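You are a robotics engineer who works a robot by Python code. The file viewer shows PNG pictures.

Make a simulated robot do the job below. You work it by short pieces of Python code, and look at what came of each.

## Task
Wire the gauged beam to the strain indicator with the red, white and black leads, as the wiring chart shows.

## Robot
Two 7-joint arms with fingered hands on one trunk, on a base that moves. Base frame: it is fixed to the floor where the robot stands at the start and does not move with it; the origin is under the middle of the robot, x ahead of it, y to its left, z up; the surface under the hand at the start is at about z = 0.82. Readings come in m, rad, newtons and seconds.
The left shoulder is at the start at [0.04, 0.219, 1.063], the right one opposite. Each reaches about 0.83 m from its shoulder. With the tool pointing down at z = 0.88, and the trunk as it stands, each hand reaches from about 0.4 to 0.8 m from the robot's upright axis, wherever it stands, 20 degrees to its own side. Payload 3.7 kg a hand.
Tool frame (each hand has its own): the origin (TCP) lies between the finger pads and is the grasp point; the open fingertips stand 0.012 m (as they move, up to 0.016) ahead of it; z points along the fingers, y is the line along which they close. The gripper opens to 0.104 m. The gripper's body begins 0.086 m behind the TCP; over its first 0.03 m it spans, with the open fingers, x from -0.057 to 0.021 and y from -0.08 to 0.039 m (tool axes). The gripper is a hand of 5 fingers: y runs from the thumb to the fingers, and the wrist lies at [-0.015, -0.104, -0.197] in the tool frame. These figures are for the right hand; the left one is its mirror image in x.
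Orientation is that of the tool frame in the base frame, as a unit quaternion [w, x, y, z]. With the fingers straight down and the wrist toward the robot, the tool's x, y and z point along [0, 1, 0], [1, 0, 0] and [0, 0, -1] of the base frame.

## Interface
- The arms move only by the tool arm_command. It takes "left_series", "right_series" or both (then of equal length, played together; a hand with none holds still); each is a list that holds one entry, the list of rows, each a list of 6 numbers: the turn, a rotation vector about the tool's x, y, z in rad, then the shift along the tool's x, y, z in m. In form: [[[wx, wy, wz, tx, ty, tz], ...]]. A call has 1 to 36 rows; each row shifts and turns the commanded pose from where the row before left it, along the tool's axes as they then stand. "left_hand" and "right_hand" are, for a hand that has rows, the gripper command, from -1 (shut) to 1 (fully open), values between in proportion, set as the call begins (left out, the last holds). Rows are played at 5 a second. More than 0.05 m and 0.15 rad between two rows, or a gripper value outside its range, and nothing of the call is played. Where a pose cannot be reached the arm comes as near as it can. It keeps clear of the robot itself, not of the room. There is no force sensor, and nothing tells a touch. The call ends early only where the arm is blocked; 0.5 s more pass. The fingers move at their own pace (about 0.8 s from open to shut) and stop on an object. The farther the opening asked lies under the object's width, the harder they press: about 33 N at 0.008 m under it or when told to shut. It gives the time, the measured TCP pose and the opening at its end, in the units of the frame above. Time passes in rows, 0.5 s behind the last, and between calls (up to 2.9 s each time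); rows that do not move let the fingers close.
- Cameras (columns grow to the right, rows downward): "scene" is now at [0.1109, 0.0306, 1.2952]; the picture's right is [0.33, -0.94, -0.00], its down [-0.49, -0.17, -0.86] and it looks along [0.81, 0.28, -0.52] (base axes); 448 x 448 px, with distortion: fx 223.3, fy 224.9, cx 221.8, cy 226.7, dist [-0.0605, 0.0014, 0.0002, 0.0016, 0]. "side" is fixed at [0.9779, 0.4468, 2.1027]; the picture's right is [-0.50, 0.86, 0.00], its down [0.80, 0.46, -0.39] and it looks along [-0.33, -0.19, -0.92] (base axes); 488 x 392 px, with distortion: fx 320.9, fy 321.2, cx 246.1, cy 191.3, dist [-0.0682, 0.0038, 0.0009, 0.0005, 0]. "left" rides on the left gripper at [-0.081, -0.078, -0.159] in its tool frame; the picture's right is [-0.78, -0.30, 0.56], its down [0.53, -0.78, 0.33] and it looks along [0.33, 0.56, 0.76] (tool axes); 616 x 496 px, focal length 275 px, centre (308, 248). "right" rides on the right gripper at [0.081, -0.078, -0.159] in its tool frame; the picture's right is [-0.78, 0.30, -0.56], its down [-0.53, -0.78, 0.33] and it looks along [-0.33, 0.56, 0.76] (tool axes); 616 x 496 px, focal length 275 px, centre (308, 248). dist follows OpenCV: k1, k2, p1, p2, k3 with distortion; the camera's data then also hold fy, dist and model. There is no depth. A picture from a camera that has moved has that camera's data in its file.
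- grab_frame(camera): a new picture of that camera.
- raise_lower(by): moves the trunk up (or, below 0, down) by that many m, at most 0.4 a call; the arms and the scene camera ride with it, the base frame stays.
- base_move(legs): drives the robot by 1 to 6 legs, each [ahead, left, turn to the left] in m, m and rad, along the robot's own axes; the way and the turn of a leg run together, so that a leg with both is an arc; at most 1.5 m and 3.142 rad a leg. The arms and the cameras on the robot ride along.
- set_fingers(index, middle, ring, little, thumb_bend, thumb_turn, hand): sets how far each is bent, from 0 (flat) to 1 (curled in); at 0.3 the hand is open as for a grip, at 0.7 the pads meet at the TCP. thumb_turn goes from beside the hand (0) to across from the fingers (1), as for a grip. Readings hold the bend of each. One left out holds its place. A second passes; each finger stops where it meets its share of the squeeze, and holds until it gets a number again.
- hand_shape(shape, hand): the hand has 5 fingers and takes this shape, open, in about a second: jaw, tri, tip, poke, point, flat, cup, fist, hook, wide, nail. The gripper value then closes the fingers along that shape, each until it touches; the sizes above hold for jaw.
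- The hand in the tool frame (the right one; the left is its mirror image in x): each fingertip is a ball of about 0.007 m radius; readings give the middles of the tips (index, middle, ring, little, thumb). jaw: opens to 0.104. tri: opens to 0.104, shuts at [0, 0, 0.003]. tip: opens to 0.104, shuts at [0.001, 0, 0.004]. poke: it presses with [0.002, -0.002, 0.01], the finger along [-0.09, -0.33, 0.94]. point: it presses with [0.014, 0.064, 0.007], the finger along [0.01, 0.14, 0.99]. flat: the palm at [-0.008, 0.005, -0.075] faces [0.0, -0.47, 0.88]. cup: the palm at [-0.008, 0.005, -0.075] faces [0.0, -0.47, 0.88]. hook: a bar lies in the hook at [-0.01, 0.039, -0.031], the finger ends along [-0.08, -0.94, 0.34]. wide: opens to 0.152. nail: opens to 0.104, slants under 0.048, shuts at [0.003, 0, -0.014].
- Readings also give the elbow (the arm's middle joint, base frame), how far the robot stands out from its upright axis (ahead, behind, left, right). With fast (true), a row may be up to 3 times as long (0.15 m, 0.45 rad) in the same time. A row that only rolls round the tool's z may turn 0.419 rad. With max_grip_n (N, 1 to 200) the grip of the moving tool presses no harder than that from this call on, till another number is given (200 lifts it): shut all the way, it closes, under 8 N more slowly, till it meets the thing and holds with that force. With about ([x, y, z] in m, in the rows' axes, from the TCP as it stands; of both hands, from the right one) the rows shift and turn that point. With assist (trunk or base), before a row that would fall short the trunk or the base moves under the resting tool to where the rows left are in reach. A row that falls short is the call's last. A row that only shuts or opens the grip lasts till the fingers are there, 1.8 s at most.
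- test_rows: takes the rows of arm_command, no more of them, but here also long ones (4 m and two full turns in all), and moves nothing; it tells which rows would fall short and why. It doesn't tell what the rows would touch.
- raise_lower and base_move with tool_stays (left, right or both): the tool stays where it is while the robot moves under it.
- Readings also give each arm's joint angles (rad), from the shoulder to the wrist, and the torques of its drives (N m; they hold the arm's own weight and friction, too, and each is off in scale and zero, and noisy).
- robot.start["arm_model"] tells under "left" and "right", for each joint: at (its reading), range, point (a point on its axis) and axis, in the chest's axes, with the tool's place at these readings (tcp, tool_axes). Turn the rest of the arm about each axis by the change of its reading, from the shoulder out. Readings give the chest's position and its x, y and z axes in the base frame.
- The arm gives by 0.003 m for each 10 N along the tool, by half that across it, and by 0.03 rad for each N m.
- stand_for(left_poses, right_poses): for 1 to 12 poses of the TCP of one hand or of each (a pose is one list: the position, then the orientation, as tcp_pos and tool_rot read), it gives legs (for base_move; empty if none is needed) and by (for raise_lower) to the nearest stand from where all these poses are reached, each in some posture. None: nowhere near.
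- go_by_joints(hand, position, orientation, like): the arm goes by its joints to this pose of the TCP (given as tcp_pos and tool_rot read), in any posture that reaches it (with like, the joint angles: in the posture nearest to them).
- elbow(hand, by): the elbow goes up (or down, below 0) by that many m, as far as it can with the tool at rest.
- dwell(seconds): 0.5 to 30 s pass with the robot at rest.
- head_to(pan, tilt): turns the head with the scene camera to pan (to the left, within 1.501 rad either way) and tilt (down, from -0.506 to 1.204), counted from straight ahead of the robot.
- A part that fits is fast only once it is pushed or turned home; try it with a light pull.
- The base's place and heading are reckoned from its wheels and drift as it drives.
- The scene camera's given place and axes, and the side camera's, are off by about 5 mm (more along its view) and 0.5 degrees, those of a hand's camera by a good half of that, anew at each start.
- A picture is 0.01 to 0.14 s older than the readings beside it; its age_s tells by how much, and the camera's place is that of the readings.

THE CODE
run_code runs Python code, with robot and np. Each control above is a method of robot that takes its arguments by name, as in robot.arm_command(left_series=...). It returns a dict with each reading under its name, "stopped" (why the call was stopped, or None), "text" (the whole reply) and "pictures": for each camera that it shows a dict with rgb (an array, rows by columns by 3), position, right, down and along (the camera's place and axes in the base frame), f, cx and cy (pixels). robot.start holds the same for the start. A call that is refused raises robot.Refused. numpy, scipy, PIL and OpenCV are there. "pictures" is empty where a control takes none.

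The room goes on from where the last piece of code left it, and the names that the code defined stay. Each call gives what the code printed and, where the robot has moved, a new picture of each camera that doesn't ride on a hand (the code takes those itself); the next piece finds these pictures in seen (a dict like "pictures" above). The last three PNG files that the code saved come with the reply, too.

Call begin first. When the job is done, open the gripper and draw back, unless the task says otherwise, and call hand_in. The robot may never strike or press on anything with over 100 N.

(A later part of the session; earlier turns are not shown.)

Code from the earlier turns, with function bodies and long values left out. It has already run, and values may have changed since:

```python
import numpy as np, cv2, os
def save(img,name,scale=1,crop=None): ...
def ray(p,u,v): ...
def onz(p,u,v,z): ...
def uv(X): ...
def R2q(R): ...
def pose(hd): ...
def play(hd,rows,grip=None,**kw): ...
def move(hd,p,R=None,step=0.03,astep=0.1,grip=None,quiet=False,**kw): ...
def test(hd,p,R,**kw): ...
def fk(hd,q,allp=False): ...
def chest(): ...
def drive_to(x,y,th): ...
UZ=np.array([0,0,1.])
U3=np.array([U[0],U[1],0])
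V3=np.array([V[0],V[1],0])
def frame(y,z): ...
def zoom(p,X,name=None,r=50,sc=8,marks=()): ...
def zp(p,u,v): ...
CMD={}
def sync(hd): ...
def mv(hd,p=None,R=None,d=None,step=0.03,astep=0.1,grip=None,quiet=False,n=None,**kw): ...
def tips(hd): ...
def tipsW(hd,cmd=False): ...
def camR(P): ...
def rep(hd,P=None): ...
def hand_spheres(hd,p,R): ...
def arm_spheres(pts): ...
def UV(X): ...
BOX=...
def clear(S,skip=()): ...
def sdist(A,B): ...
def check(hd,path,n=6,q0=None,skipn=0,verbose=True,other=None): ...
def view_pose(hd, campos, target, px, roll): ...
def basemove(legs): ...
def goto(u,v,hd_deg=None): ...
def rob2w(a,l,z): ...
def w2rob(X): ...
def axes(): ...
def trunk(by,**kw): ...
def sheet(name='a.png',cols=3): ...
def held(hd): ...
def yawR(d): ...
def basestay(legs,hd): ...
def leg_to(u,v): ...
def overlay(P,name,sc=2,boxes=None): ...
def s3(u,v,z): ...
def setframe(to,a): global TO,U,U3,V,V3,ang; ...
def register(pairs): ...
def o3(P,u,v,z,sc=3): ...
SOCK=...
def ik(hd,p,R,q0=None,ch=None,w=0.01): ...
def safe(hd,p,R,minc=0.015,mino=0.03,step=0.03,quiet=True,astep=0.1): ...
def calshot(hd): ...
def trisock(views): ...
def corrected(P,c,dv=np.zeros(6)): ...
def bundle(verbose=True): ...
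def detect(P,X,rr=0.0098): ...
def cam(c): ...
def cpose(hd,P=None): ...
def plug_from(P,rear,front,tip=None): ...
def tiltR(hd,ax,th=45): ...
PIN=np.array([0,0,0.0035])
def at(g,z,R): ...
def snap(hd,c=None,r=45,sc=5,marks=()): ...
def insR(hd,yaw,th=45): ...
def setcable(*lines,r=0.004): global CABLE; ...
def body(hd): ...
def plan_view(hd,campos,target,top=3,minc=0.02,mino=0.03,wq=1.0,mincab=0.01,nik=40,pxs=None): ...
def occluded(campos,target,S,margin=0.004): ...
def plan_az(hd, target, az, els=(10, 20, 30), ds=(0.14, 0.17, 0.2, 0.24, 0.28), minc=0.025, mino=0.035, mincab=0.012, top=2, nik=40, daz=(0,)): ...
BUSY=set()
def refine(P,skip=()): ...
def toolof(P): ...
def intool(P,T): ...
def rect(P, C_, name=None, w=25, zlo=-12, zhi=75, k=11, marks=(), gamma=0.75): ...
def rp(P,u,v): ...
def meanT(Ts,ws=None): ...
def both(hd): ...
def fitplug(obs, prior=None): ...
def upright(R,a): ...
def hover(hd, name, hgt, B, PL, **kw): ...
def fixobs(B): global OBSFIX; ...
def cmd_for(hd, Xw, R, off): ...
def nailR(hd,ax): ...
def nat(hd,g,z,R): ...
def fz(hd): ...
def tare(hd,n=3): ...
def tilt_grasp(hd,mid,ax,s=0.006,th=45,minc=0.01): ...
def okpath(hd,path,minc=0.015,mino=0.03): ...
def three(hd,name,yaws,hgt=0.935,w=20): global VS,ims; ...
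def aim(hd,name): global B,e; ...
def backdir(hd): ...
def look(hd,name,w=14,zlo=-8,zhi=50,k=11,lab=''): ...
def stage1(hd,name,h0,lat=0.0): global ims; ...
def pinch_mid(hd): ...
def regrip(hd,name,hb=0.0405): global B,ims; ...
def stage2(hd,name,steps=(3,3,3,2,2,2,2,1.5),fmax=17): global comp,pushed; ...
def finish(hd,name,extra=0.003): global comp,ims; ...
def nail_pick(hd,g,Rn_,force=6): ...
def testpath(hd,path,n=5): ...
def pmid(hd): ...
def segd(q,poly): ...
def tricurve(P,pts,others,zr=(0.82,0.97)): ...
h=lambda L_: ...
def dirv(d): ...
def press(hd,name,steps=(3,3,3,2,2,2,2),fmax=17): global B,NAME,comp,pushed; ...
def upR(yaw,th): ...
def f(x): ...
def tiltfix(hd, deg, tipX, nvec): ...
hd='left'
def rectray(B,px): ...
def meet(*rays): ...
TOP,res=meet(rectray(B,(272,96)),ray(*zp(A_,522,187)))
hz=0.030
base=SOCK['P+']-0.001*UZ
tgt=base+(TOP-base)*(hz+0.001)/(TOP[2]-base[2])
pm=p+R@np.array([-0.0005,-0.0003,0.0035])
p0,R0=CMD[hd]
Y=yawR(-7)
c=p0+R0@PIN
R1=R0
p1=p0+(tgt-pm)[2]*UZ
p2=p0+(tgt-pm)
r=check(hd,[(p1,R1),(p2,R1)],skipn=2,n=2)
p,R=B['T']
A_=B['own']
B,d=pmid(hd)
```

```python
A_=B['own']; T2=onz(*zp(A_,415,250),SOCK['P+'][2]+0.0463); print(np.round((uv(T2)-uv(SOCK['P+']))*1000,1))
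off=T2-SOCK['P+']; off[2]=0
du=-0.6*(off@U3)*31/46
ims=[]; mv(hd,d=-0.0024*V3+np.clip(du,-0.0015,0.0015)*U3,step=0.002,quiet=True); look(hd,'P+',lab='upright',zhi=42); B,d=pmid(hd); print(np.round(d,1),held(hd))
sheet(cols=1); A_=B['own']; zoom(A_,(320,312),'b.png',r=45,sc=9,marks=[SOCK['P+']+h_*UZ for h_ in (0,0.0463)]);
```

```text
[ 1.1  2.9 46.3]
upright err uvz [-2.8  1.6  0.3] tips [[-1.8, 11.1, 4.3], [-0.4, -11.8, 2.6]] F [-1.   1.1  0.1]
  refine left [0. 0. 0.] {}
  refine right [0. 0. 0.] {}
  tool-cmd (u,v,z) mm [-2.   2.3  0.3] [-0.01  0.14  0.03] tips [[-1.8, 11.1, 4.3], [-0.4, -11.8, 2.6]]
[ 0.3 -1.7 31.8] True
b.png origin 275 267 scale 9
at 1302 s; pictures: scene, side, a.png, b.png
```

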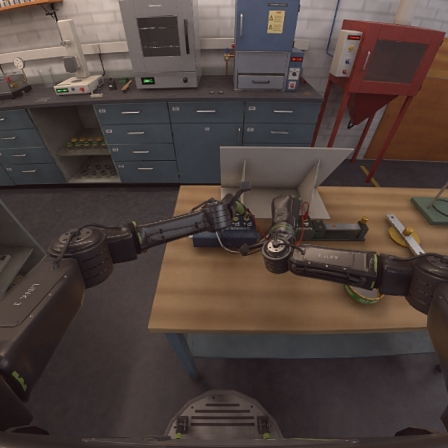

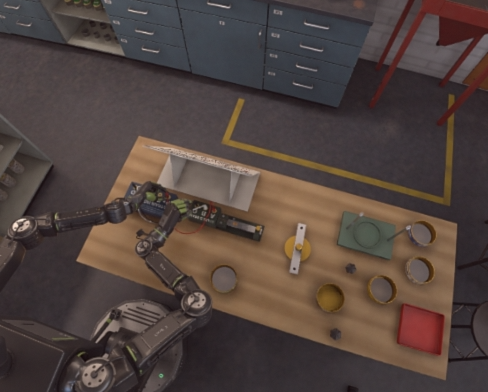

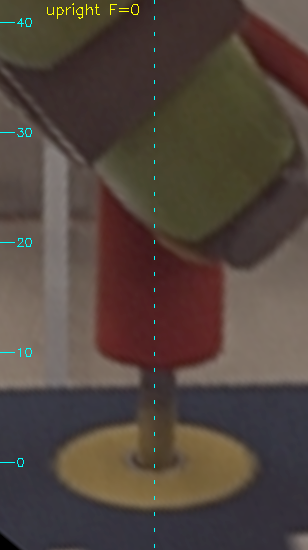

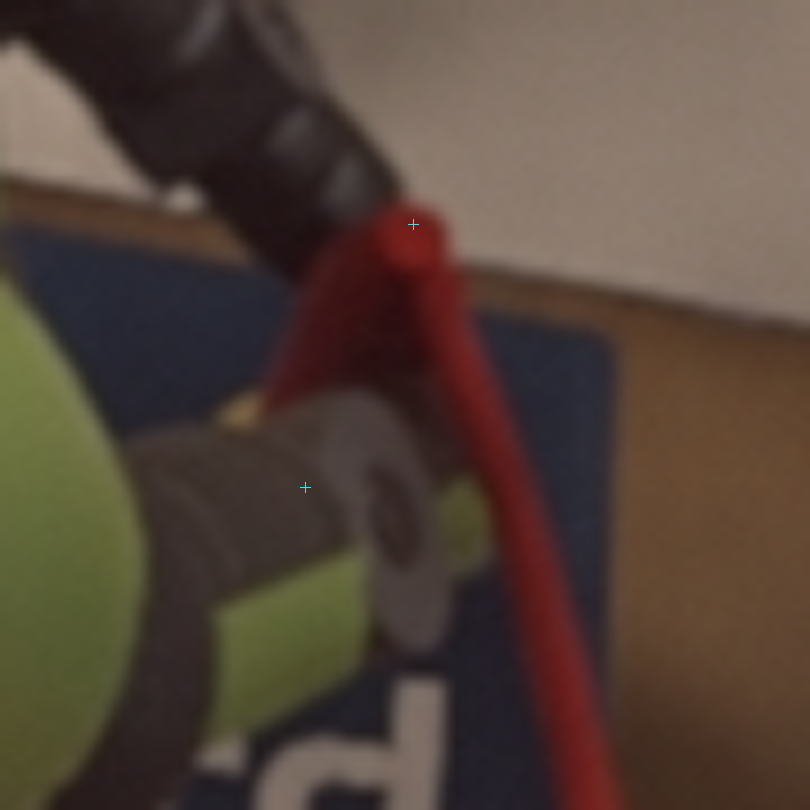

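```python
ims=[]; mv(hd,d=-0.0005*U3,quiet=True); comp=0; tot=0
for dz in (2,2,2,1.5,1.5):
    mv(hd,d=-dz/1000*UZ,quiet=True); tot+=dz; f_=look(hd,'P+',lab='-%.1f'%tot,zhi=42)
    if f_[2]>4.5 or not held(hd): break
    c_=0.00028*max(f_[2],0)
    if c_>comp+0.0003: mv(hd,d=(c_-comp)*backdir(hd),quiet=True); comp=c_
sheet(cols=5)
```

```text
-2.0 err uvz [-2.9  2.7  1.9] tips [[-1.1, 11.5, 3.7], [-1.0, -12.0, 2.9]] F [ 1.  -0.7  3.5]
-4.0 err uvz [-3.1  1.3  0.8] tips [[-0.3, 10.2, 4.1], [-1.4, -10.6, 3.5]] F [-2.5  1.4  2.3]
-6.0 err uvz [-2.4  2.1  1.8] tips [[-0.3, 10.2, 4.1], [-1.4, -10.6, 3.5]] F [-1.   0.4  2.6]
-7.5 err uvz [-2.3  1.9  1.7] tips [[-0.3, 10.2, 4.1], [-1.4, -10.6, 3.5]] F [-2.2  0.6  2.7]
-9.0 err uvz [-1.8  2.3  4.1] tips [[-0.3, 10.2, 4.1], [-1.4, -10.6, 3.5]] F [ 0.7 -1.2  6. ]
at 1306 s; pictures: scene, side, a.png
```

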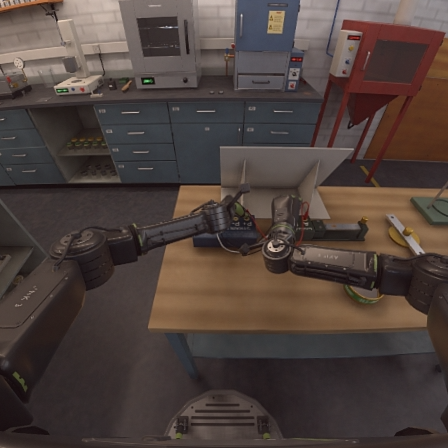

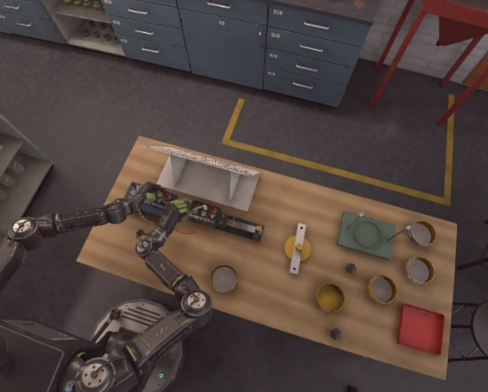

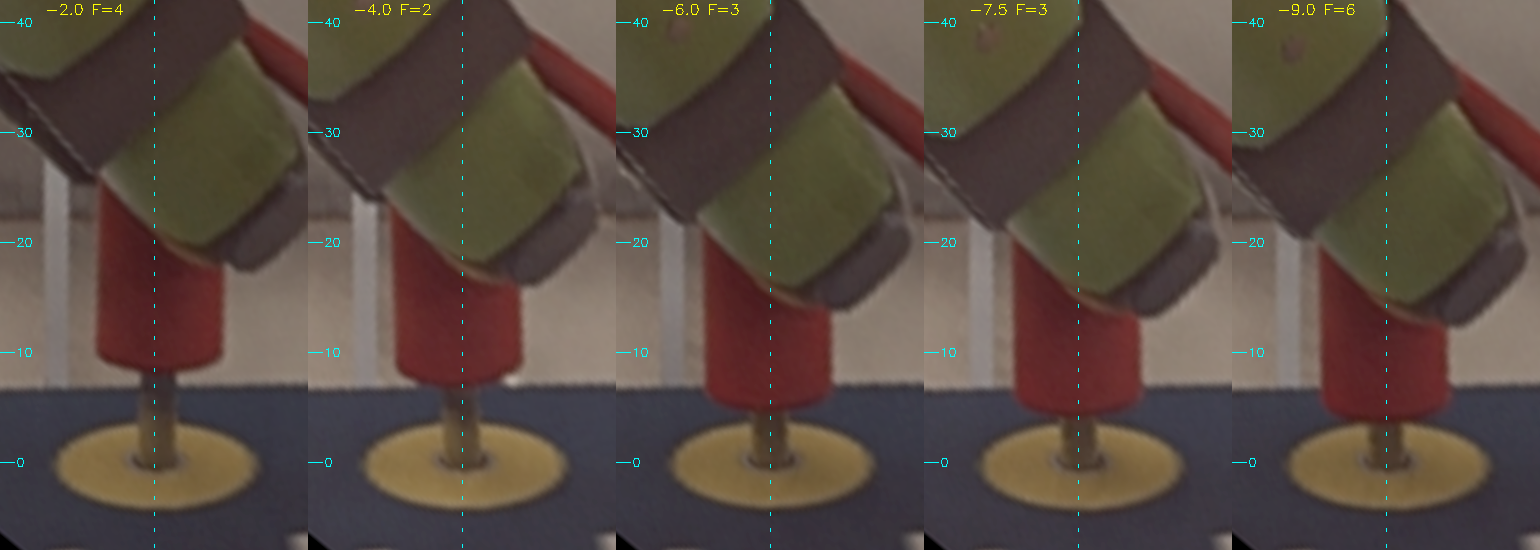

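```python
mv(hd,d=0.003*UZ-comp*backdir(hd),quiet=True); comp=0
mv(hd,grip=-0.64,n=3,quiet=True)
p0,R0=CMD[hd]; Y=yawR(-7); c=p0+R0@PIN; p1=c+Y@(p0-c)+0.008*UZ; R1=Y@R0
r=check(hd,[(p1,R1),(p1-0.002*UZ,R1)],skipn=2,n=2)
mv(hd,p1,R1,step=0.004,astep=0.04,quiet=True); mv(hd,d=-0.0015*UZ,quiet=True)
regrip(hd,'P+',hb=0.040)
B,d=pmid(hd); print('pinch',np.round(d,1)); sheet(cols=2); zoom(B['own'],(320,312),'b.png',r=45,sc=9,marks=[SOCK['P+']+h_*UZ for h_ in (0,0.0425)]);
```

```text
leg: clear (0.0037, 'plugS-', 7) other 0.056 ikerr 0.0000 margin 0.57 q [ 1.24  0.18 -1.59  1.11  0.53 -0.57  2.01]
  leg: clear (0.0028, 'plugS-', 7) other 0.065 ikerr 0.0000 margin 0.58 q [ 1.23  0.18 -1.58  1.1   0.53 -0.57  2.  ]
  refine left [0. 0. 0.] {}
  refine right [0. 0. 0.] {}
  tool-cmd (u,v,z) mm [-2.9  2.4 -1.2] [-0.24 -0.11  0.34] tips [[0.4, 16.8, 4.1], [0.2, -18.3, 3.6]]
  centring [0.8 0.3 0.3]
open err uvz [-3.7  2.   0.1] tips [[0.4, 16.8, 4.1], [0.2, -18.3, 3.6]] F [ 0.5 -0.1 -0.1]
shut err uvz [-0.9  1.9 -0.2] tips [[-1.9, 5.6, 3.9], [-0.5, -8.6, 3.5]] F [-0.8 -0.4  1.4]
  refine left [0. 0. 0.] {}
  refine right [0. 0. 0.] {}
  tool-cmd (u,v,z) mm [-1.7  1.8  0.1] [-0.22 -0.03  0.4 ] tips [[-1.9, 5.6, 3.9], [-0.5, -8.6, 3.5]]
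pinch [ 1.8 -0.4 41.2]
b.png origin 275 267 scale 9
at 1315 s; pictures: scene, side, a.png, b.png
```

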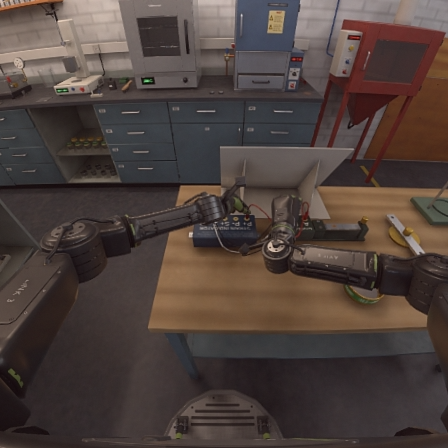

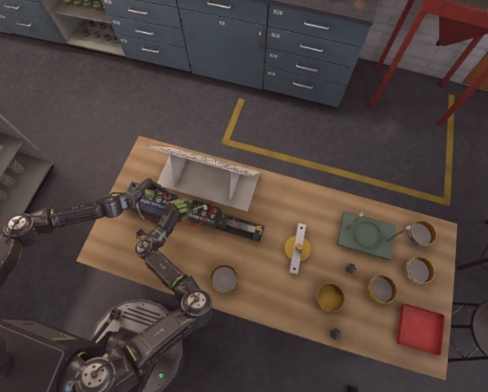

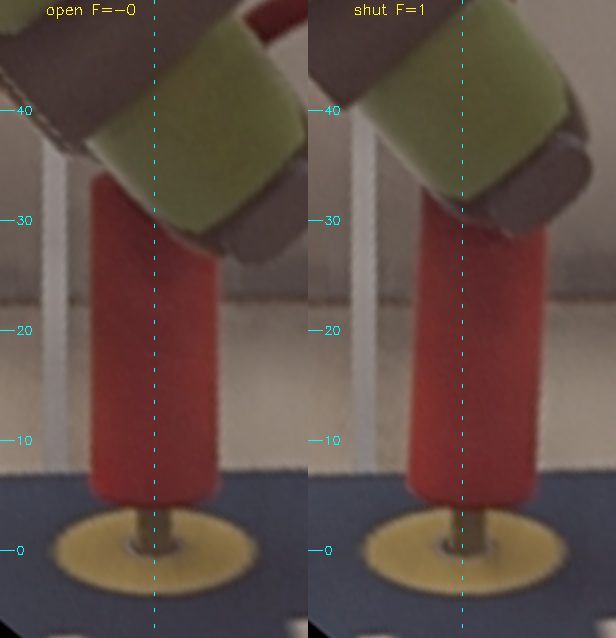

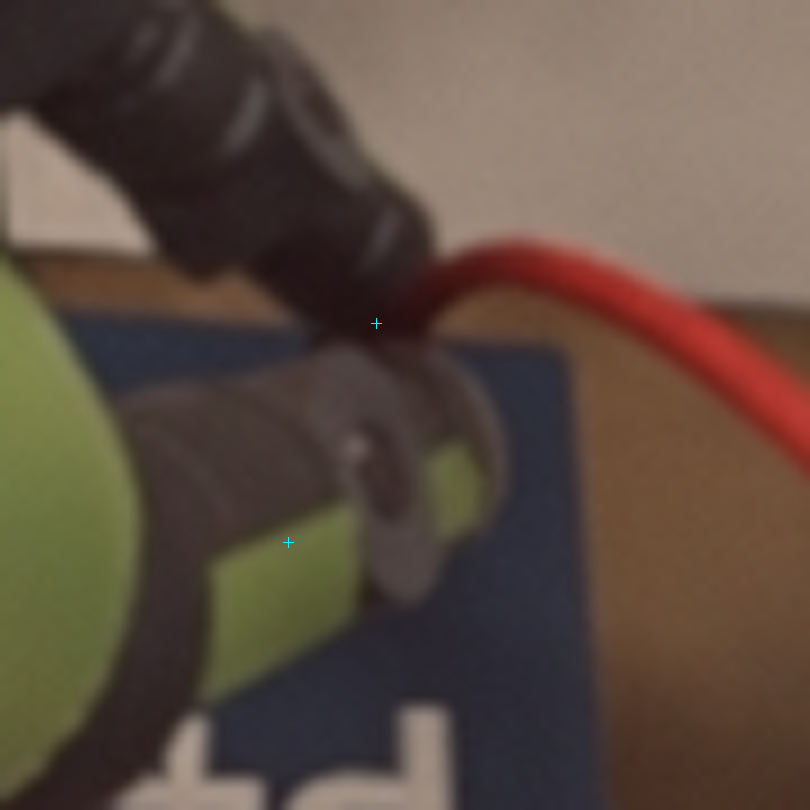

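```python
ims=[]; bk=backdir(hd)
mv(hd,grip=-0.7,n=3,quiet=True); mv(hd,d=-0.0022*bk-0.0008*U3-0.0007*UZ,quiet=True); look(hd,'P+',lab='open')
mv(hd,grip=-1,max_grip_n=11,n=5,quiet=True); look(hd,'P+',lab='shut')
B,d=pmid(hd); print('pinch',np.round(d,1)); sheet(cols=2); zoom(B['own'],(320,312),'b.png',r=45,sc=9,marks=[SOCK['P+']+h_*UZ for h_ in (0,0.0425)]);
```

```text
open err uvz [-3.5  1.8 -0.3] tips [[-0.4, 15.4, 5.7], [-0.3, -16.6, 3.0]] F [ 0.9 -0.9  0.3]
shut err uvz [-2.5  1.4 -0.1] tips [[-1.4, 4.1, 4.6], [1.1, -10.2, 4.1]] F [1.1 0.  2.9]
  refine left [0. 0. 0.] {}
  refine right [0. 0. 0.] {}
  tool-cmd (u,v,z) mm [-2.7  1.8  0. ] [-0.27 -0.04  0.42] tips [[-1.4, 4.1, 4.6], [1.1, -10.2, 4.1]]
pinch [ 1.   1.9 39.3]
b.png origin 275 267 scale 9
at 1319 s; pictures: scene, side, a.png, b.png
```

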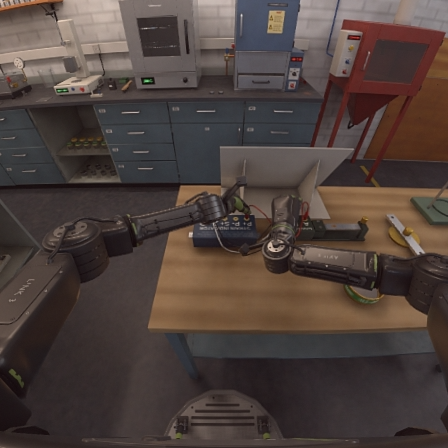

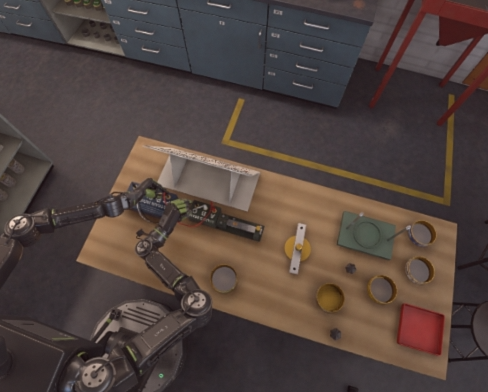

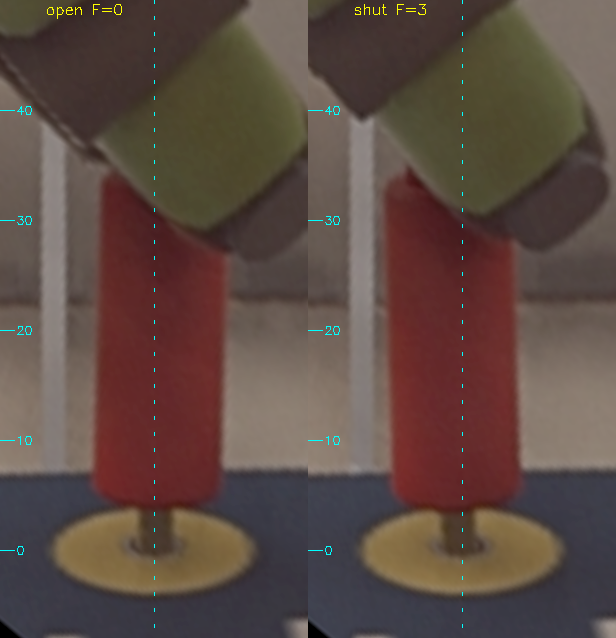

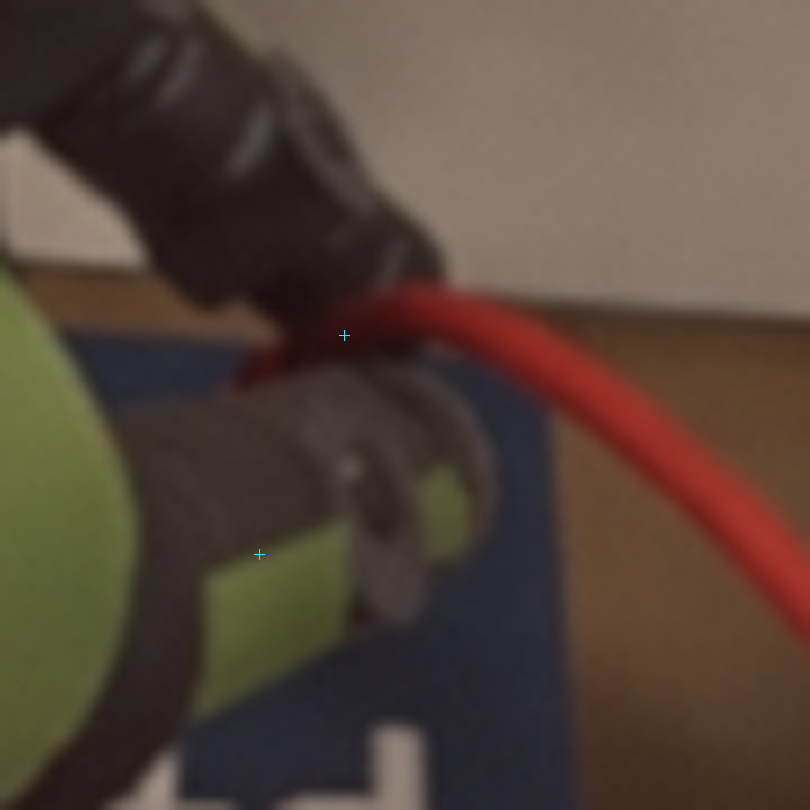

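```python
mv(hd,d=-0.0007*U3,quiet=True); comp=0; pushed=0; press(hd,'P+',steps=(2.5,2.5,2.5,2,2,2,2),fmax=15)
```

```text
refine left [0. 0. 0.] {}
  refine right [0. 0. 0.] {}
  tool-cmd (u,v,z) mm [-1.9  5.2  2.8] [ 0.09  0.11 -0.09] tips [[-2.6, -0.6, 3.6], [2.9, -6.2, 3.3]]
   pinch [ 2.4  3.2 40. ]
-2.5 err uvz [-1.4  5.7  2.6] tips [[-2.6, -0.6, 3.6], [2.9, -6.2, 3.3]] F [2.1 4.  6.6]
  refine left [0. 0. 0.] {}
  refine right [0. 0. 0.] {}
  tool-cmd (u,v,z) mm [-1.8  6.3  5.5] [ 0.16  0.09 -0.06] tips [[-2.6, -0.6, 3.6], [2.9, -6.2, 3.3]]
   pinch [ 2.   3.2 40.2]
-5.0 err uvz [-1.   5.6  6. ] tips [[-1.4, -0.8, 1.8], [2.1, -6.8, 3.2]] F [ 4.1  3.1 10.2]
  refine left [0. 0. 0.] {}
  refine right [0. 0. 0.] {}
  tool-cmd (u,v,z) mm [-2.   7.4  8. ] [ 0.29  0.24 -0.1 ] tips [[-2.5, -2.1, 2.1], [2.1, -6.8, 3.2]]
   pinch [ 2.6  3.  41. ]
-7.5 err uvz [-2.3  8.4  7.6] tips [[-2.5, -2.1, 2.1], [2.1, -6.8, 3.2]] F [ 1.9  6.1 12. ]
  refine left [0. 0. 0.] {}
  refine right [0. 0. 0.] {}
  tool-cmd (u,v,z) mm [-2.6  7.9  9.1] [ 0.37  0.35 -0.22] tips [[-2.5, -2.1, 2.1], [2.1, -6.8, 3.2]]
   pinch [ 0.9  3.2 40.1]
-9.5 err uvz [-1.9  8.7  9.4] tips [[-2.5, -2.1, 2.1], [2.1, -6.8, 3.2]] F [ 2.4  5.5 15.3]
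at 1324 s; pictures: scene, side, a.png
```

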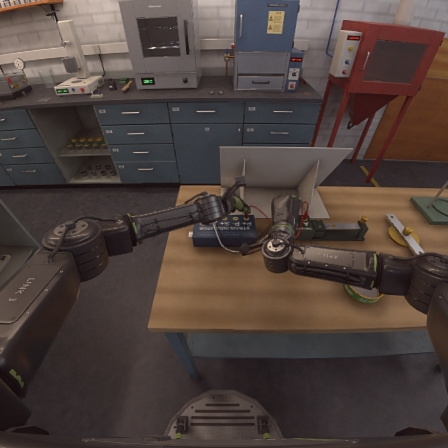

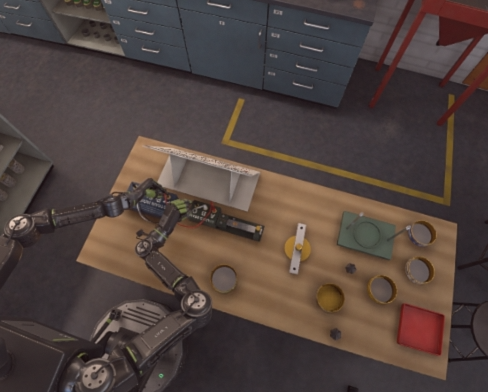

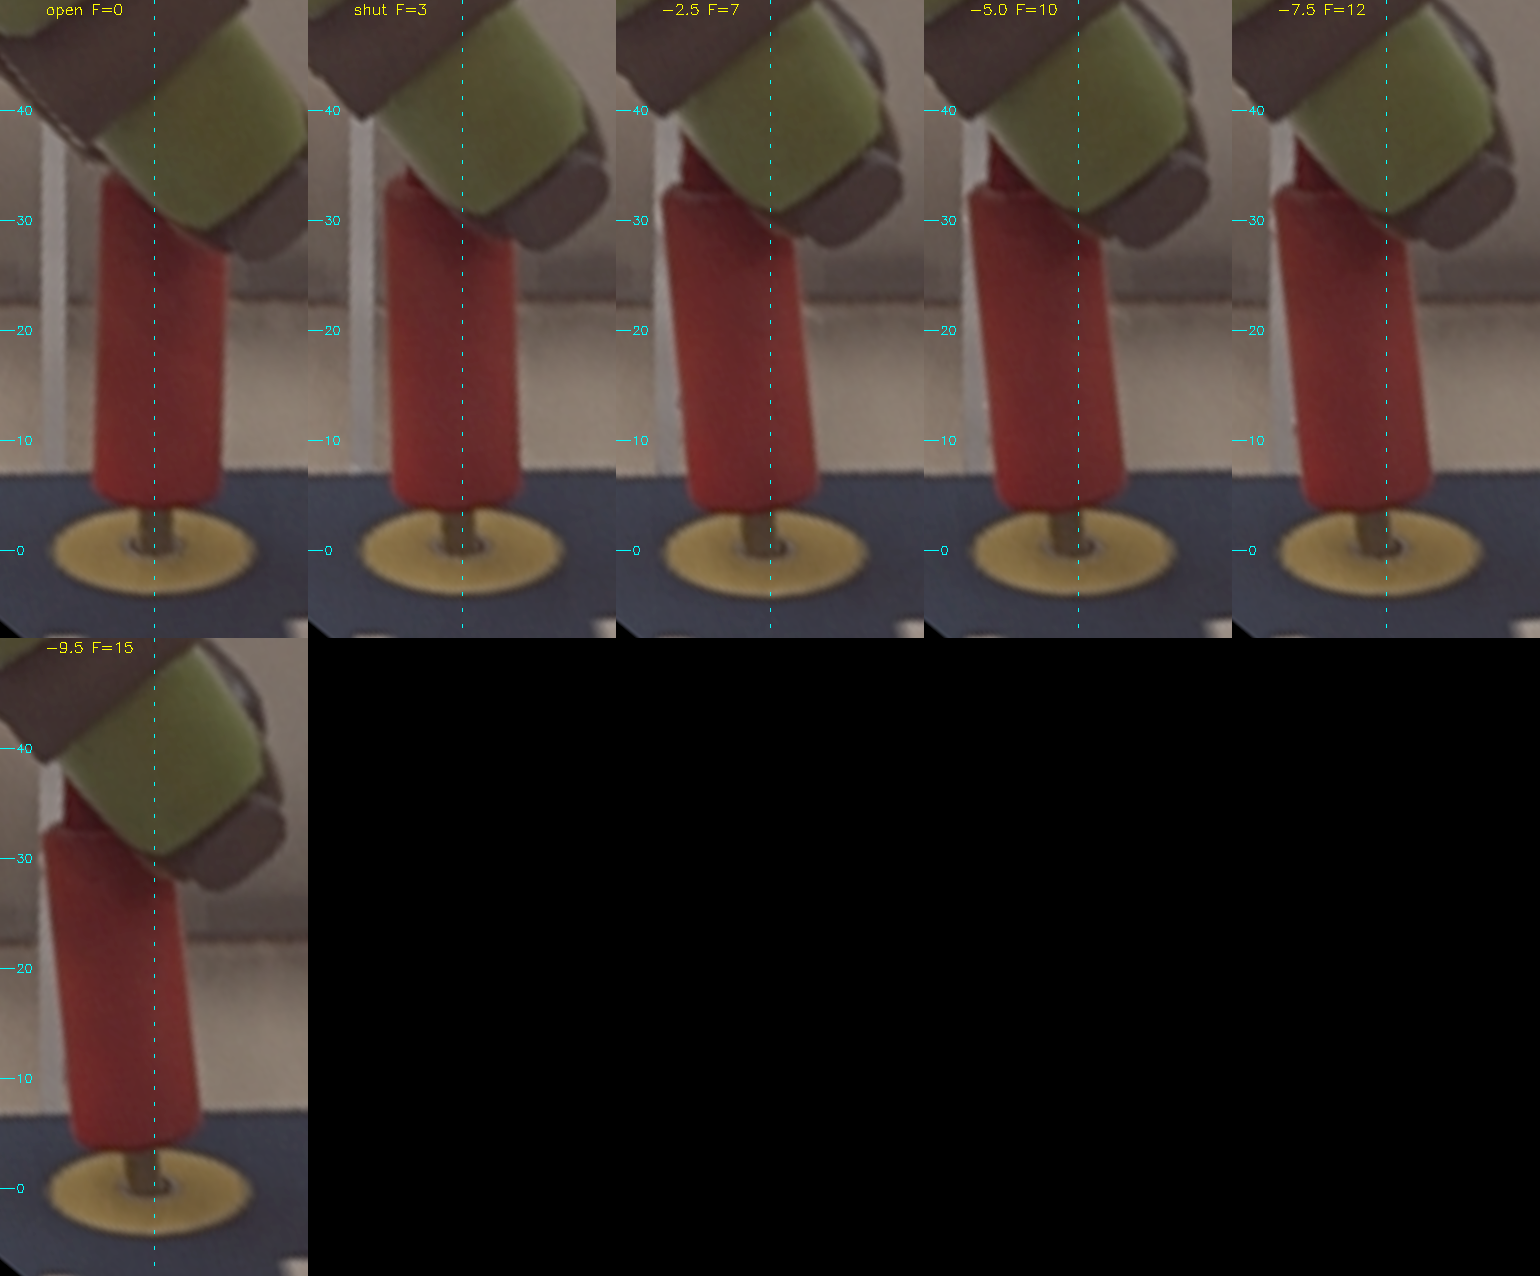

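```python
ims=[]; bk=backdir(hd)
mv(hd,d=pushed/1000*UZ-(comp+0.001)*bk,step=0.003,quiet=True); comp=0; pushed=0
mv(hd,grip=-0.68,n=3,quiet=True)
B,d=pmid(hd); print(np.round(d,1))
p,R=B['T']; dd=SOCK['P+']+0.040*UZ-(p+R@np.array([-0.0008,-0.0012,0.004])); print(np.round(np.array([U3,V3,UZ])@dd*1000,1)); mv(hd,d=dd,quiet=True)
tare(hd); look(hd,'P+',lab='open'); B,d=pmid(hd); print(np.round(d,1)); sheet(cols=1)
zoom(B['own'],(320,312),'b.png',r=45,sc=9,marks=[SOCK['P+']+h_*UZ for h_ in (0,0.0425)]);
```

```text
refine left [0. 0. 0.] {}
  refine right [0. 0. 0.] {}
  tool-cmd (u,v,z) mm [-1.4  2.5 -0.4] [-0.13 -0.1   0.18] tips [[0.0, 14.6, 4.2], [0.0, -17.3, 3.0]]
[-3.2  1.5 39.3]
[ 3.6 -2.3  0.4]
open err uvz [-1.4  2.4  0.4] tips [[0.0, 14.6, 4.2], [0.0, -17.3, 3.0]] F [ 0.6  0.  -0.2]
  refine left [0. 0. 0.] {}
  refine right [0. 0. 0.] {}
  tool-cmd (u,v,z) mm [-1.5  2.2 -0. ] [-0.15 -0.14  0.18] tips [[0.0, 14.6, 4.2], [0.0, -17.3, 3.0]]
[ 0.4 -1.  40.1]
b.png origin 275 267 scale 9
at 1328 s; pictures: scene, side, a.png, b.png
```

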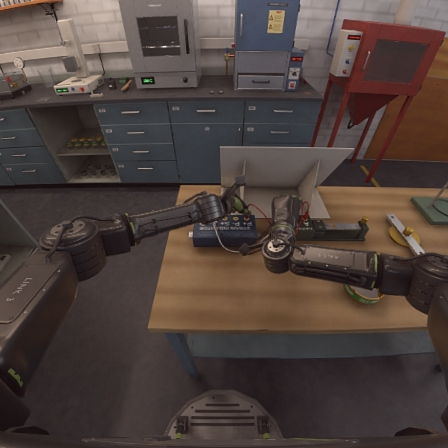

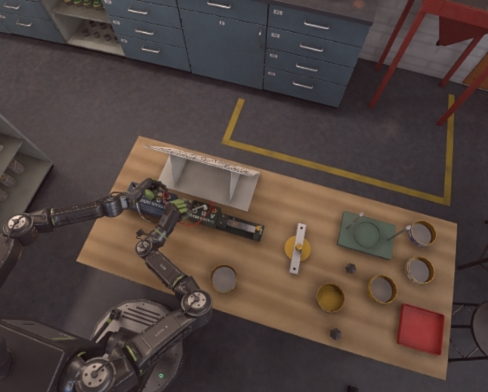

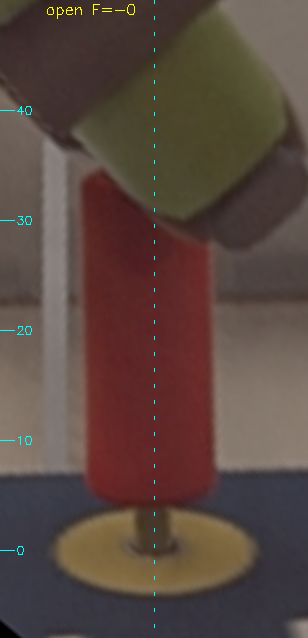

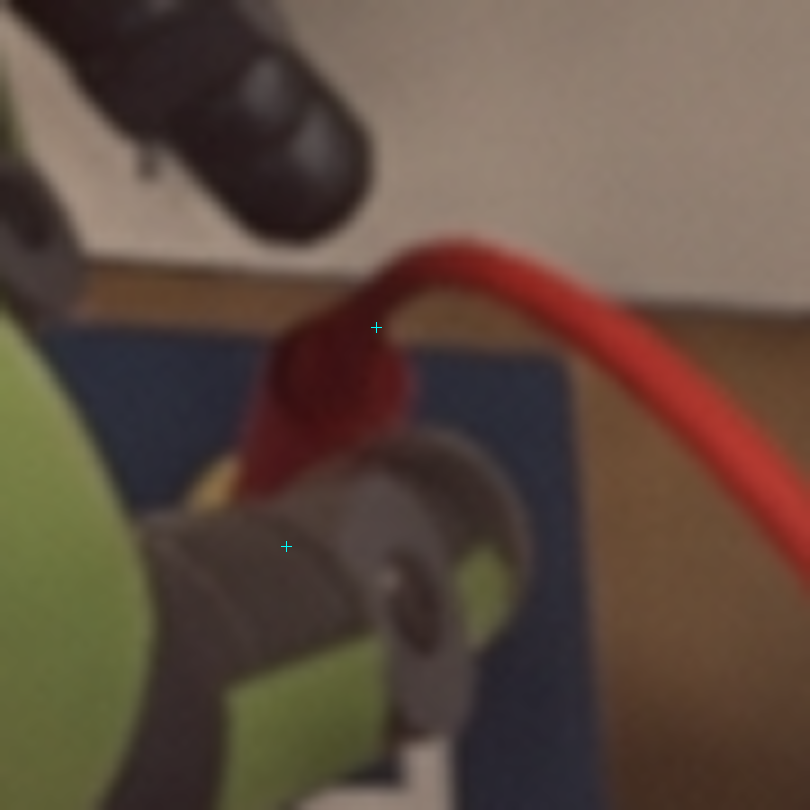

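```python
mv(hd,d=0.0005*V3,quiet=True)
mv(hd,grip=-1,max_grip_n=7,n=7,quiet=True); look(hd,'P+',lab='shut')
B,d=pmid(hd); print('pinch',np.round(d,1)); sheet(cols=2); zoom(B['own'],(320,312),'b.png',r=45,sc=9,marks=[SOCK['P+']+h_*UZ for h_ in (0,0.0425)]);
```

```text
shut err uvz [-1.2  2.4  0.7] tips [[-0.8, 5.8, 5.4], [-0.2, -10.1, 2.7]] F [-1.8  1.5  0.5]
  refine left [0. 0. 0.] {}
  refine right [0. 0. 0.] {}
  tool-cmd (u,v,z) mm [-1.3  2.1  0.3] [-0.16 -0.05  0.21] tips [[-0.8, 5.8, 5.4], [-0.2, -10.1, 2.7]]
pinch [ 1.1  0.3 40.4]
b.png origin 275 267 scale 9
at 1331 s; pictures: scene, side, a.png, b.png
```

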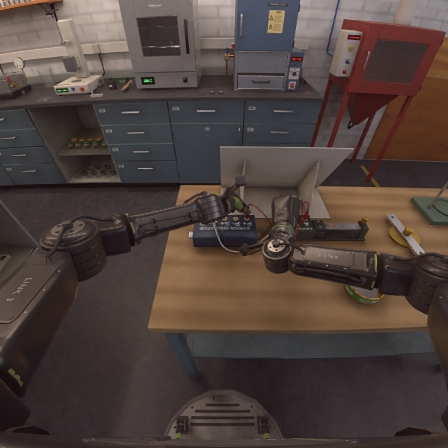

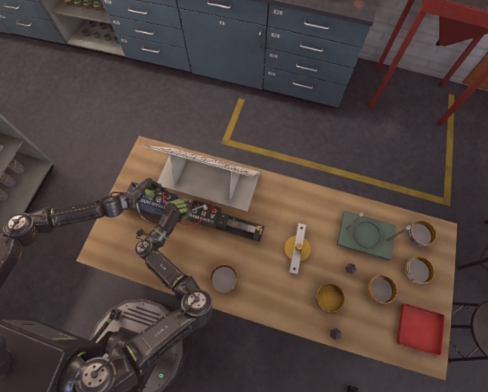

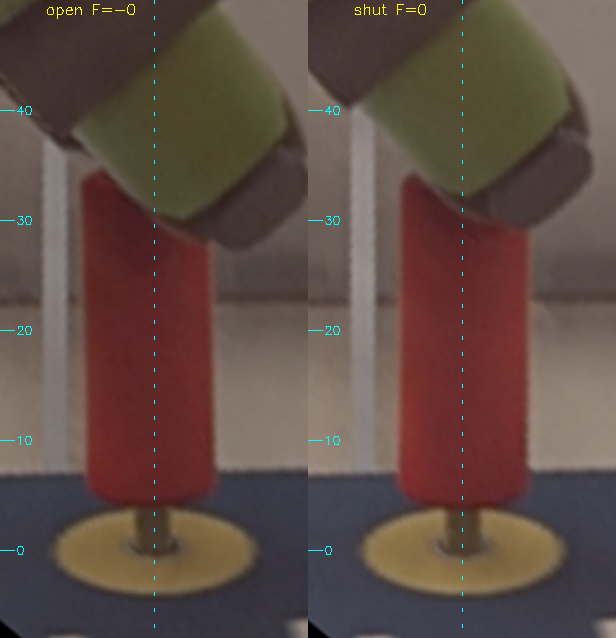

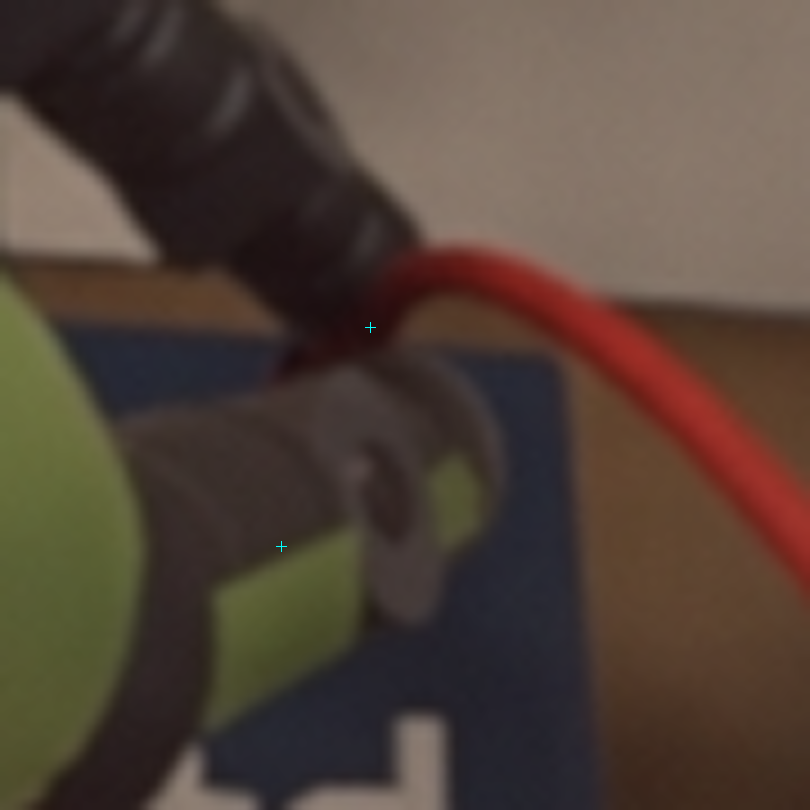

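```python
ims=[]; mv(hd,d=-0.0007*U3,grip=-1,max_grip_n=9,n=2,quiet=True); comp=0; pushed=0; press(hd,'P+',steps=(3,2.5,2.5),fmax=15)
```

```text
refine left [0. 0. 0.] {}
  refine right [0. 0. 0.] {}
  tool-cmd (u,v,z) mm [-2.   2.8  2.2] [-0.07 -0.02  0.22] tips [[-4.2, 5.6, 4.0], [-0.7, -8.9, 2.7]]
   pinch [-0.5  0.6 41.2]
-3.0 err uvz [-1.5  2.8  2.8] tips [[-4.2, 5.6, 4.0], [-0.7, -8.9, 2.7]] F [-0.4  1.7  2.4]
  refine left [0. 0. 0.] {}
  refine right [0. 0. 0.] {}
  tool-cmd (u,v,z) mm [-3.1  3.7  4.1] [0.05 0.09 0.2 ] tips [[-4.2, 5.6, 4.0], [-0.7, -8.9, 2.7]]
   pinch [-1.4  1.  40.6]
-5.5 err uvz [-3.4  3.8  4. ] tips [[-4.2, 5.6, 4.0], [-0.7, -8.9, 2.7]] F [-1.5  2.2  5.4]
  refine left [0. 0. 0.] {}
  refine right [0. 0. 0.] {}
  tool-cmd (u,v,z) mm [-2.1  3.3  4.8] [0.13 0.21 0.15] tips [[-4.2, 5.6, 4.0], [-0.7, -8.9, 2.7]]
   pinch [ 0.2  0.6 38.9]
-8.0 err uvz [-2.3  3.3  4.9] tips [[-4.2, 5.6, 4.0], [-0.7, -8.9, 2.7]] F [0.7 0.6 8.4]
at 1335 s; pictures: scene, side, a.png
```

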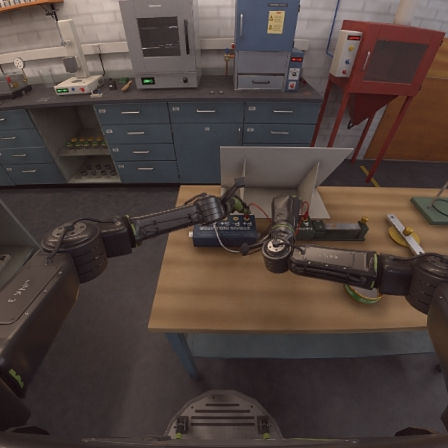

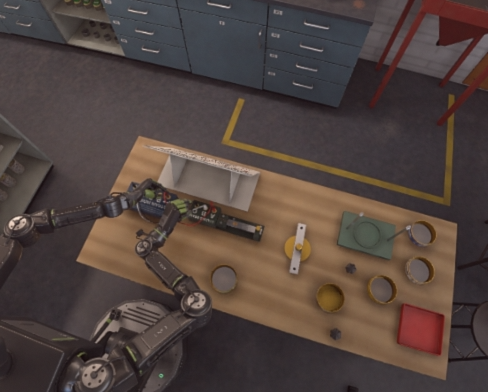

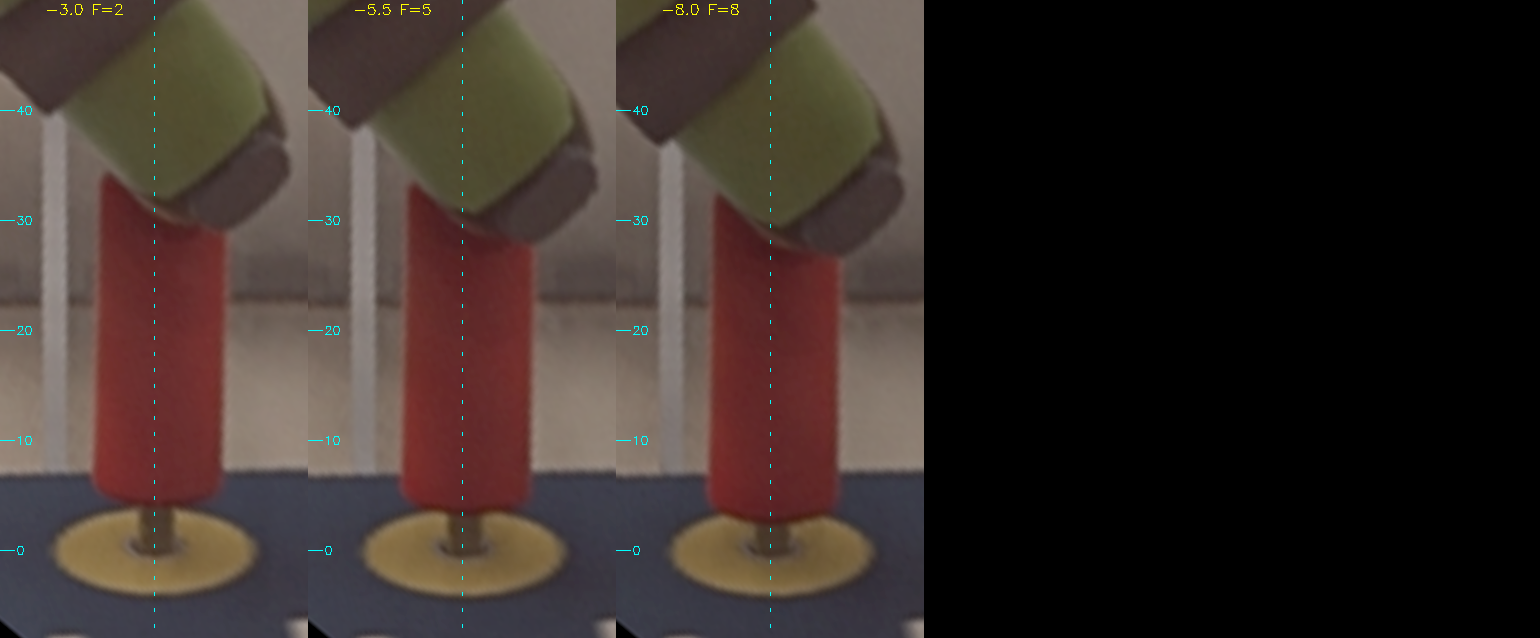

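```python
ims=[]; press(hd,'P+',steps=(2,2,2,2),fmax=15)
```

```text
refine left [0. 0. 0.] {}
  refine right [0. 0. 0.] {}
  tool-cmd (u,v,z) mm [-3.   3.4  6.2] [0.21 0.25 0.09] tips [[-4.2, 5.6, 4.0], [-2.1, -10.5, 3.2]]
   pinch [ 0.   1.4 38.6]
-10.0 err uvz [-3.4  3.9  6.3] tips [[-4.2, 5.6, 4.0], [-2.1, -10.5, 3.2]] F [-3.   2.3  8.1]
  refine left [0. 0. 0.] {}
  refine right [0. 0. 0.] {}
  tool-cmd (u,v,z) mm [-2.9  1.9  4.5] [0.04 0.16 0.15] tips [[-4.2, 5.6, 4.0], [-2.1, -10.5, 3.2]]
   pinch [-0.1  0.3 34.8]
-12.0 err uvz [-2.8  1.   4.4] tips [[-4.2, 5.6, 4.0], [-2.1, -10.5, 3.2]] F [ 1.5 -1.   8.7]
  refine left [0. 0. 0.] {}
  refine right [0. 0. 0.] {}
  tool-cmd (u,v,z) mm [-2.   2.4  4.9] [0.11 0.17 0.18] tips [[-4.2, 5.6, 4.0], [-2.2, -9.9, 3.3]]
   pinch [ 0.8  0.2 33.3]
-14.0 err uvz [-1.9  3.6  4.6] tips [[-4.2, 5.6, 4.0], [-2.2, -9.9, 3.3]] F [-1.3  1.5  7.9]
home?
at 1338 s; pictures: scene, side, a.png
```

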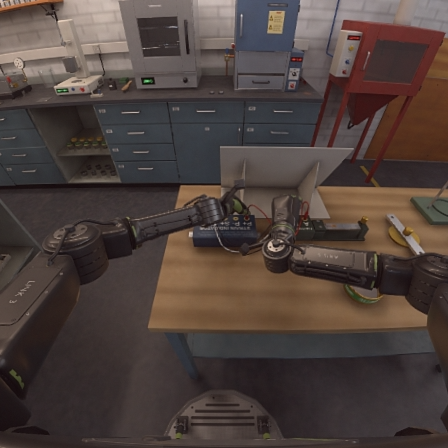

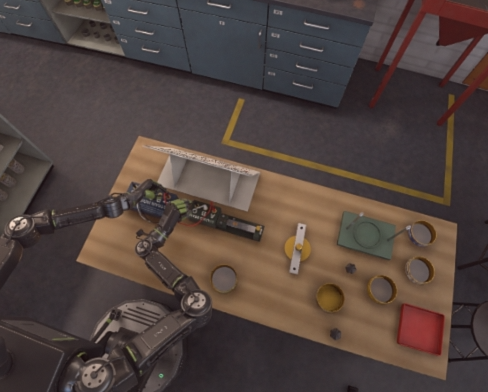

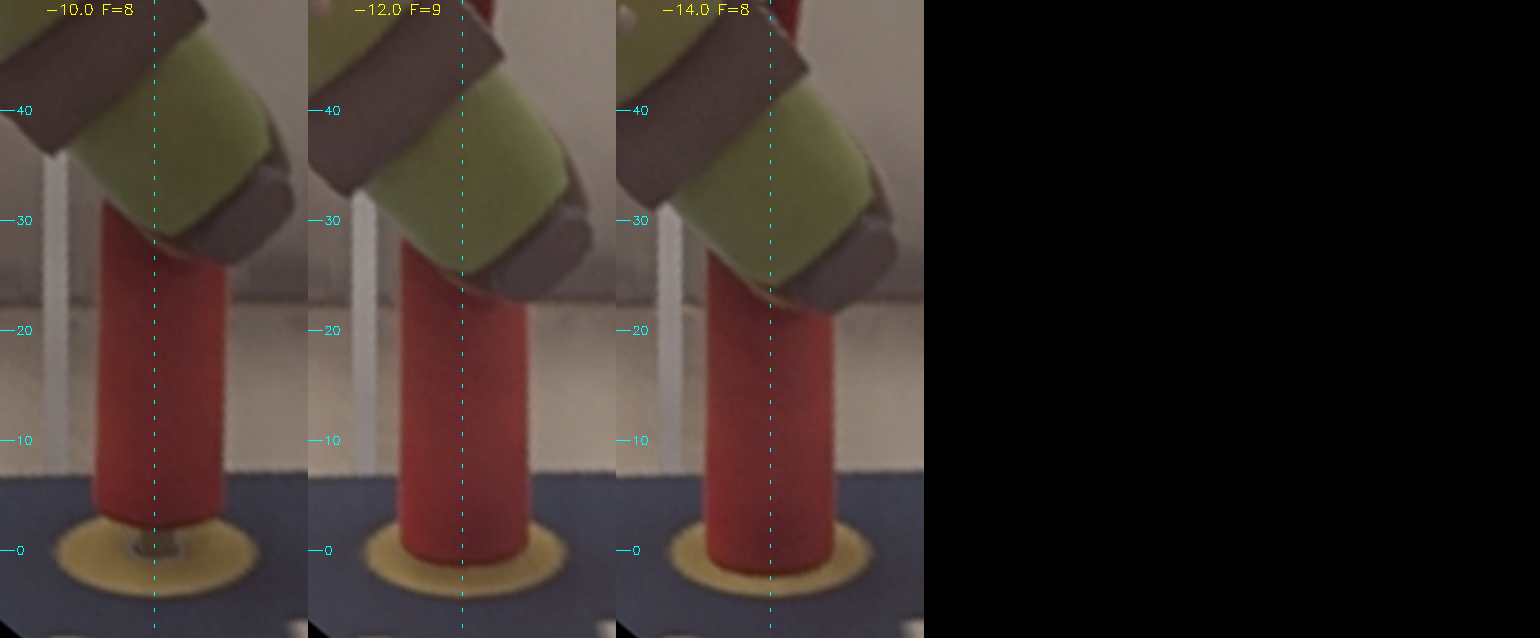

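```python
ims=[]; bk=backdir(hd)
mv(hd,d=-0.004*UZ+0.001*bk,step=0.002,quiet=True); comp+=0.001; look(hd,'P+',lab='firm')
for i in range(4):
    f_=fz(hd); dz=np.clip(f_[2],0,12)/1600
    if f_[2]<1.2: break
    c_=comp*min(1,dz*1600/max(f_[2],1)); mv(hd,d=dz*UZ-c_*bk,step=0.003,quiet=True); comp-=c_
mv(hd,d=0.003*UZ-comp*bk,quiet=True); comp=0; look(hd,'P+',lab='pull')
mv(hd,d=-0.0095*UZ+0.002*bk,step=0.003,quiet=True); look(hd,'P+',lab='press')
mv(hd,d=0.0065*UZ-0.002*bk,step=0.003,quiet=True)
mv(hd,grip=-0.62,n=3,quiet=True)
mv(hd,d=0.015*bk+0.025*UZ,step=0.008,quiet=True); mv(hd,d=0.02*bk+0.025*UZ,step=0.01,quiet=True); look(hd,'P+',lab='free'); sheet(cols=4)
BUSY.add('P+'); u_,v_,_=uv(SOCK['P+']); BOX['plugP+']=([u_-.006,v_-.006,0.87],[u_+.006,v_+.006,0.93])
save(cam('left'),'b.png',2)
```

```text
firm err uvz [-3.6  4.4  8.9] tips [[-2.7, 5.9, 4.6], [-2.2, -9.9, 3.3]] F [-1.3  1.  12.4]
pull err uvz [-2.1  2.4 -1.3] tips [[-2.9, 5.8, 3.9], [-0.2, -8.7, 3.3]] F [-3.  3. -5.]
press err uvz [-2.6  2.7  6.2] tips [[-3.8, 6.7, 3.9], [-1.0, -8.9, 3.1]] F [ 1.2 -0.3 10.1]
free err uvz [-1.9  1.2  0.2] tips [[0.1, 17.6, 4.5], [0.0, -17.8, 2.8]] F [-0.3  1.2 -1.4]
at 1347 s; pictures: scene, side, a.png, b.png
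```

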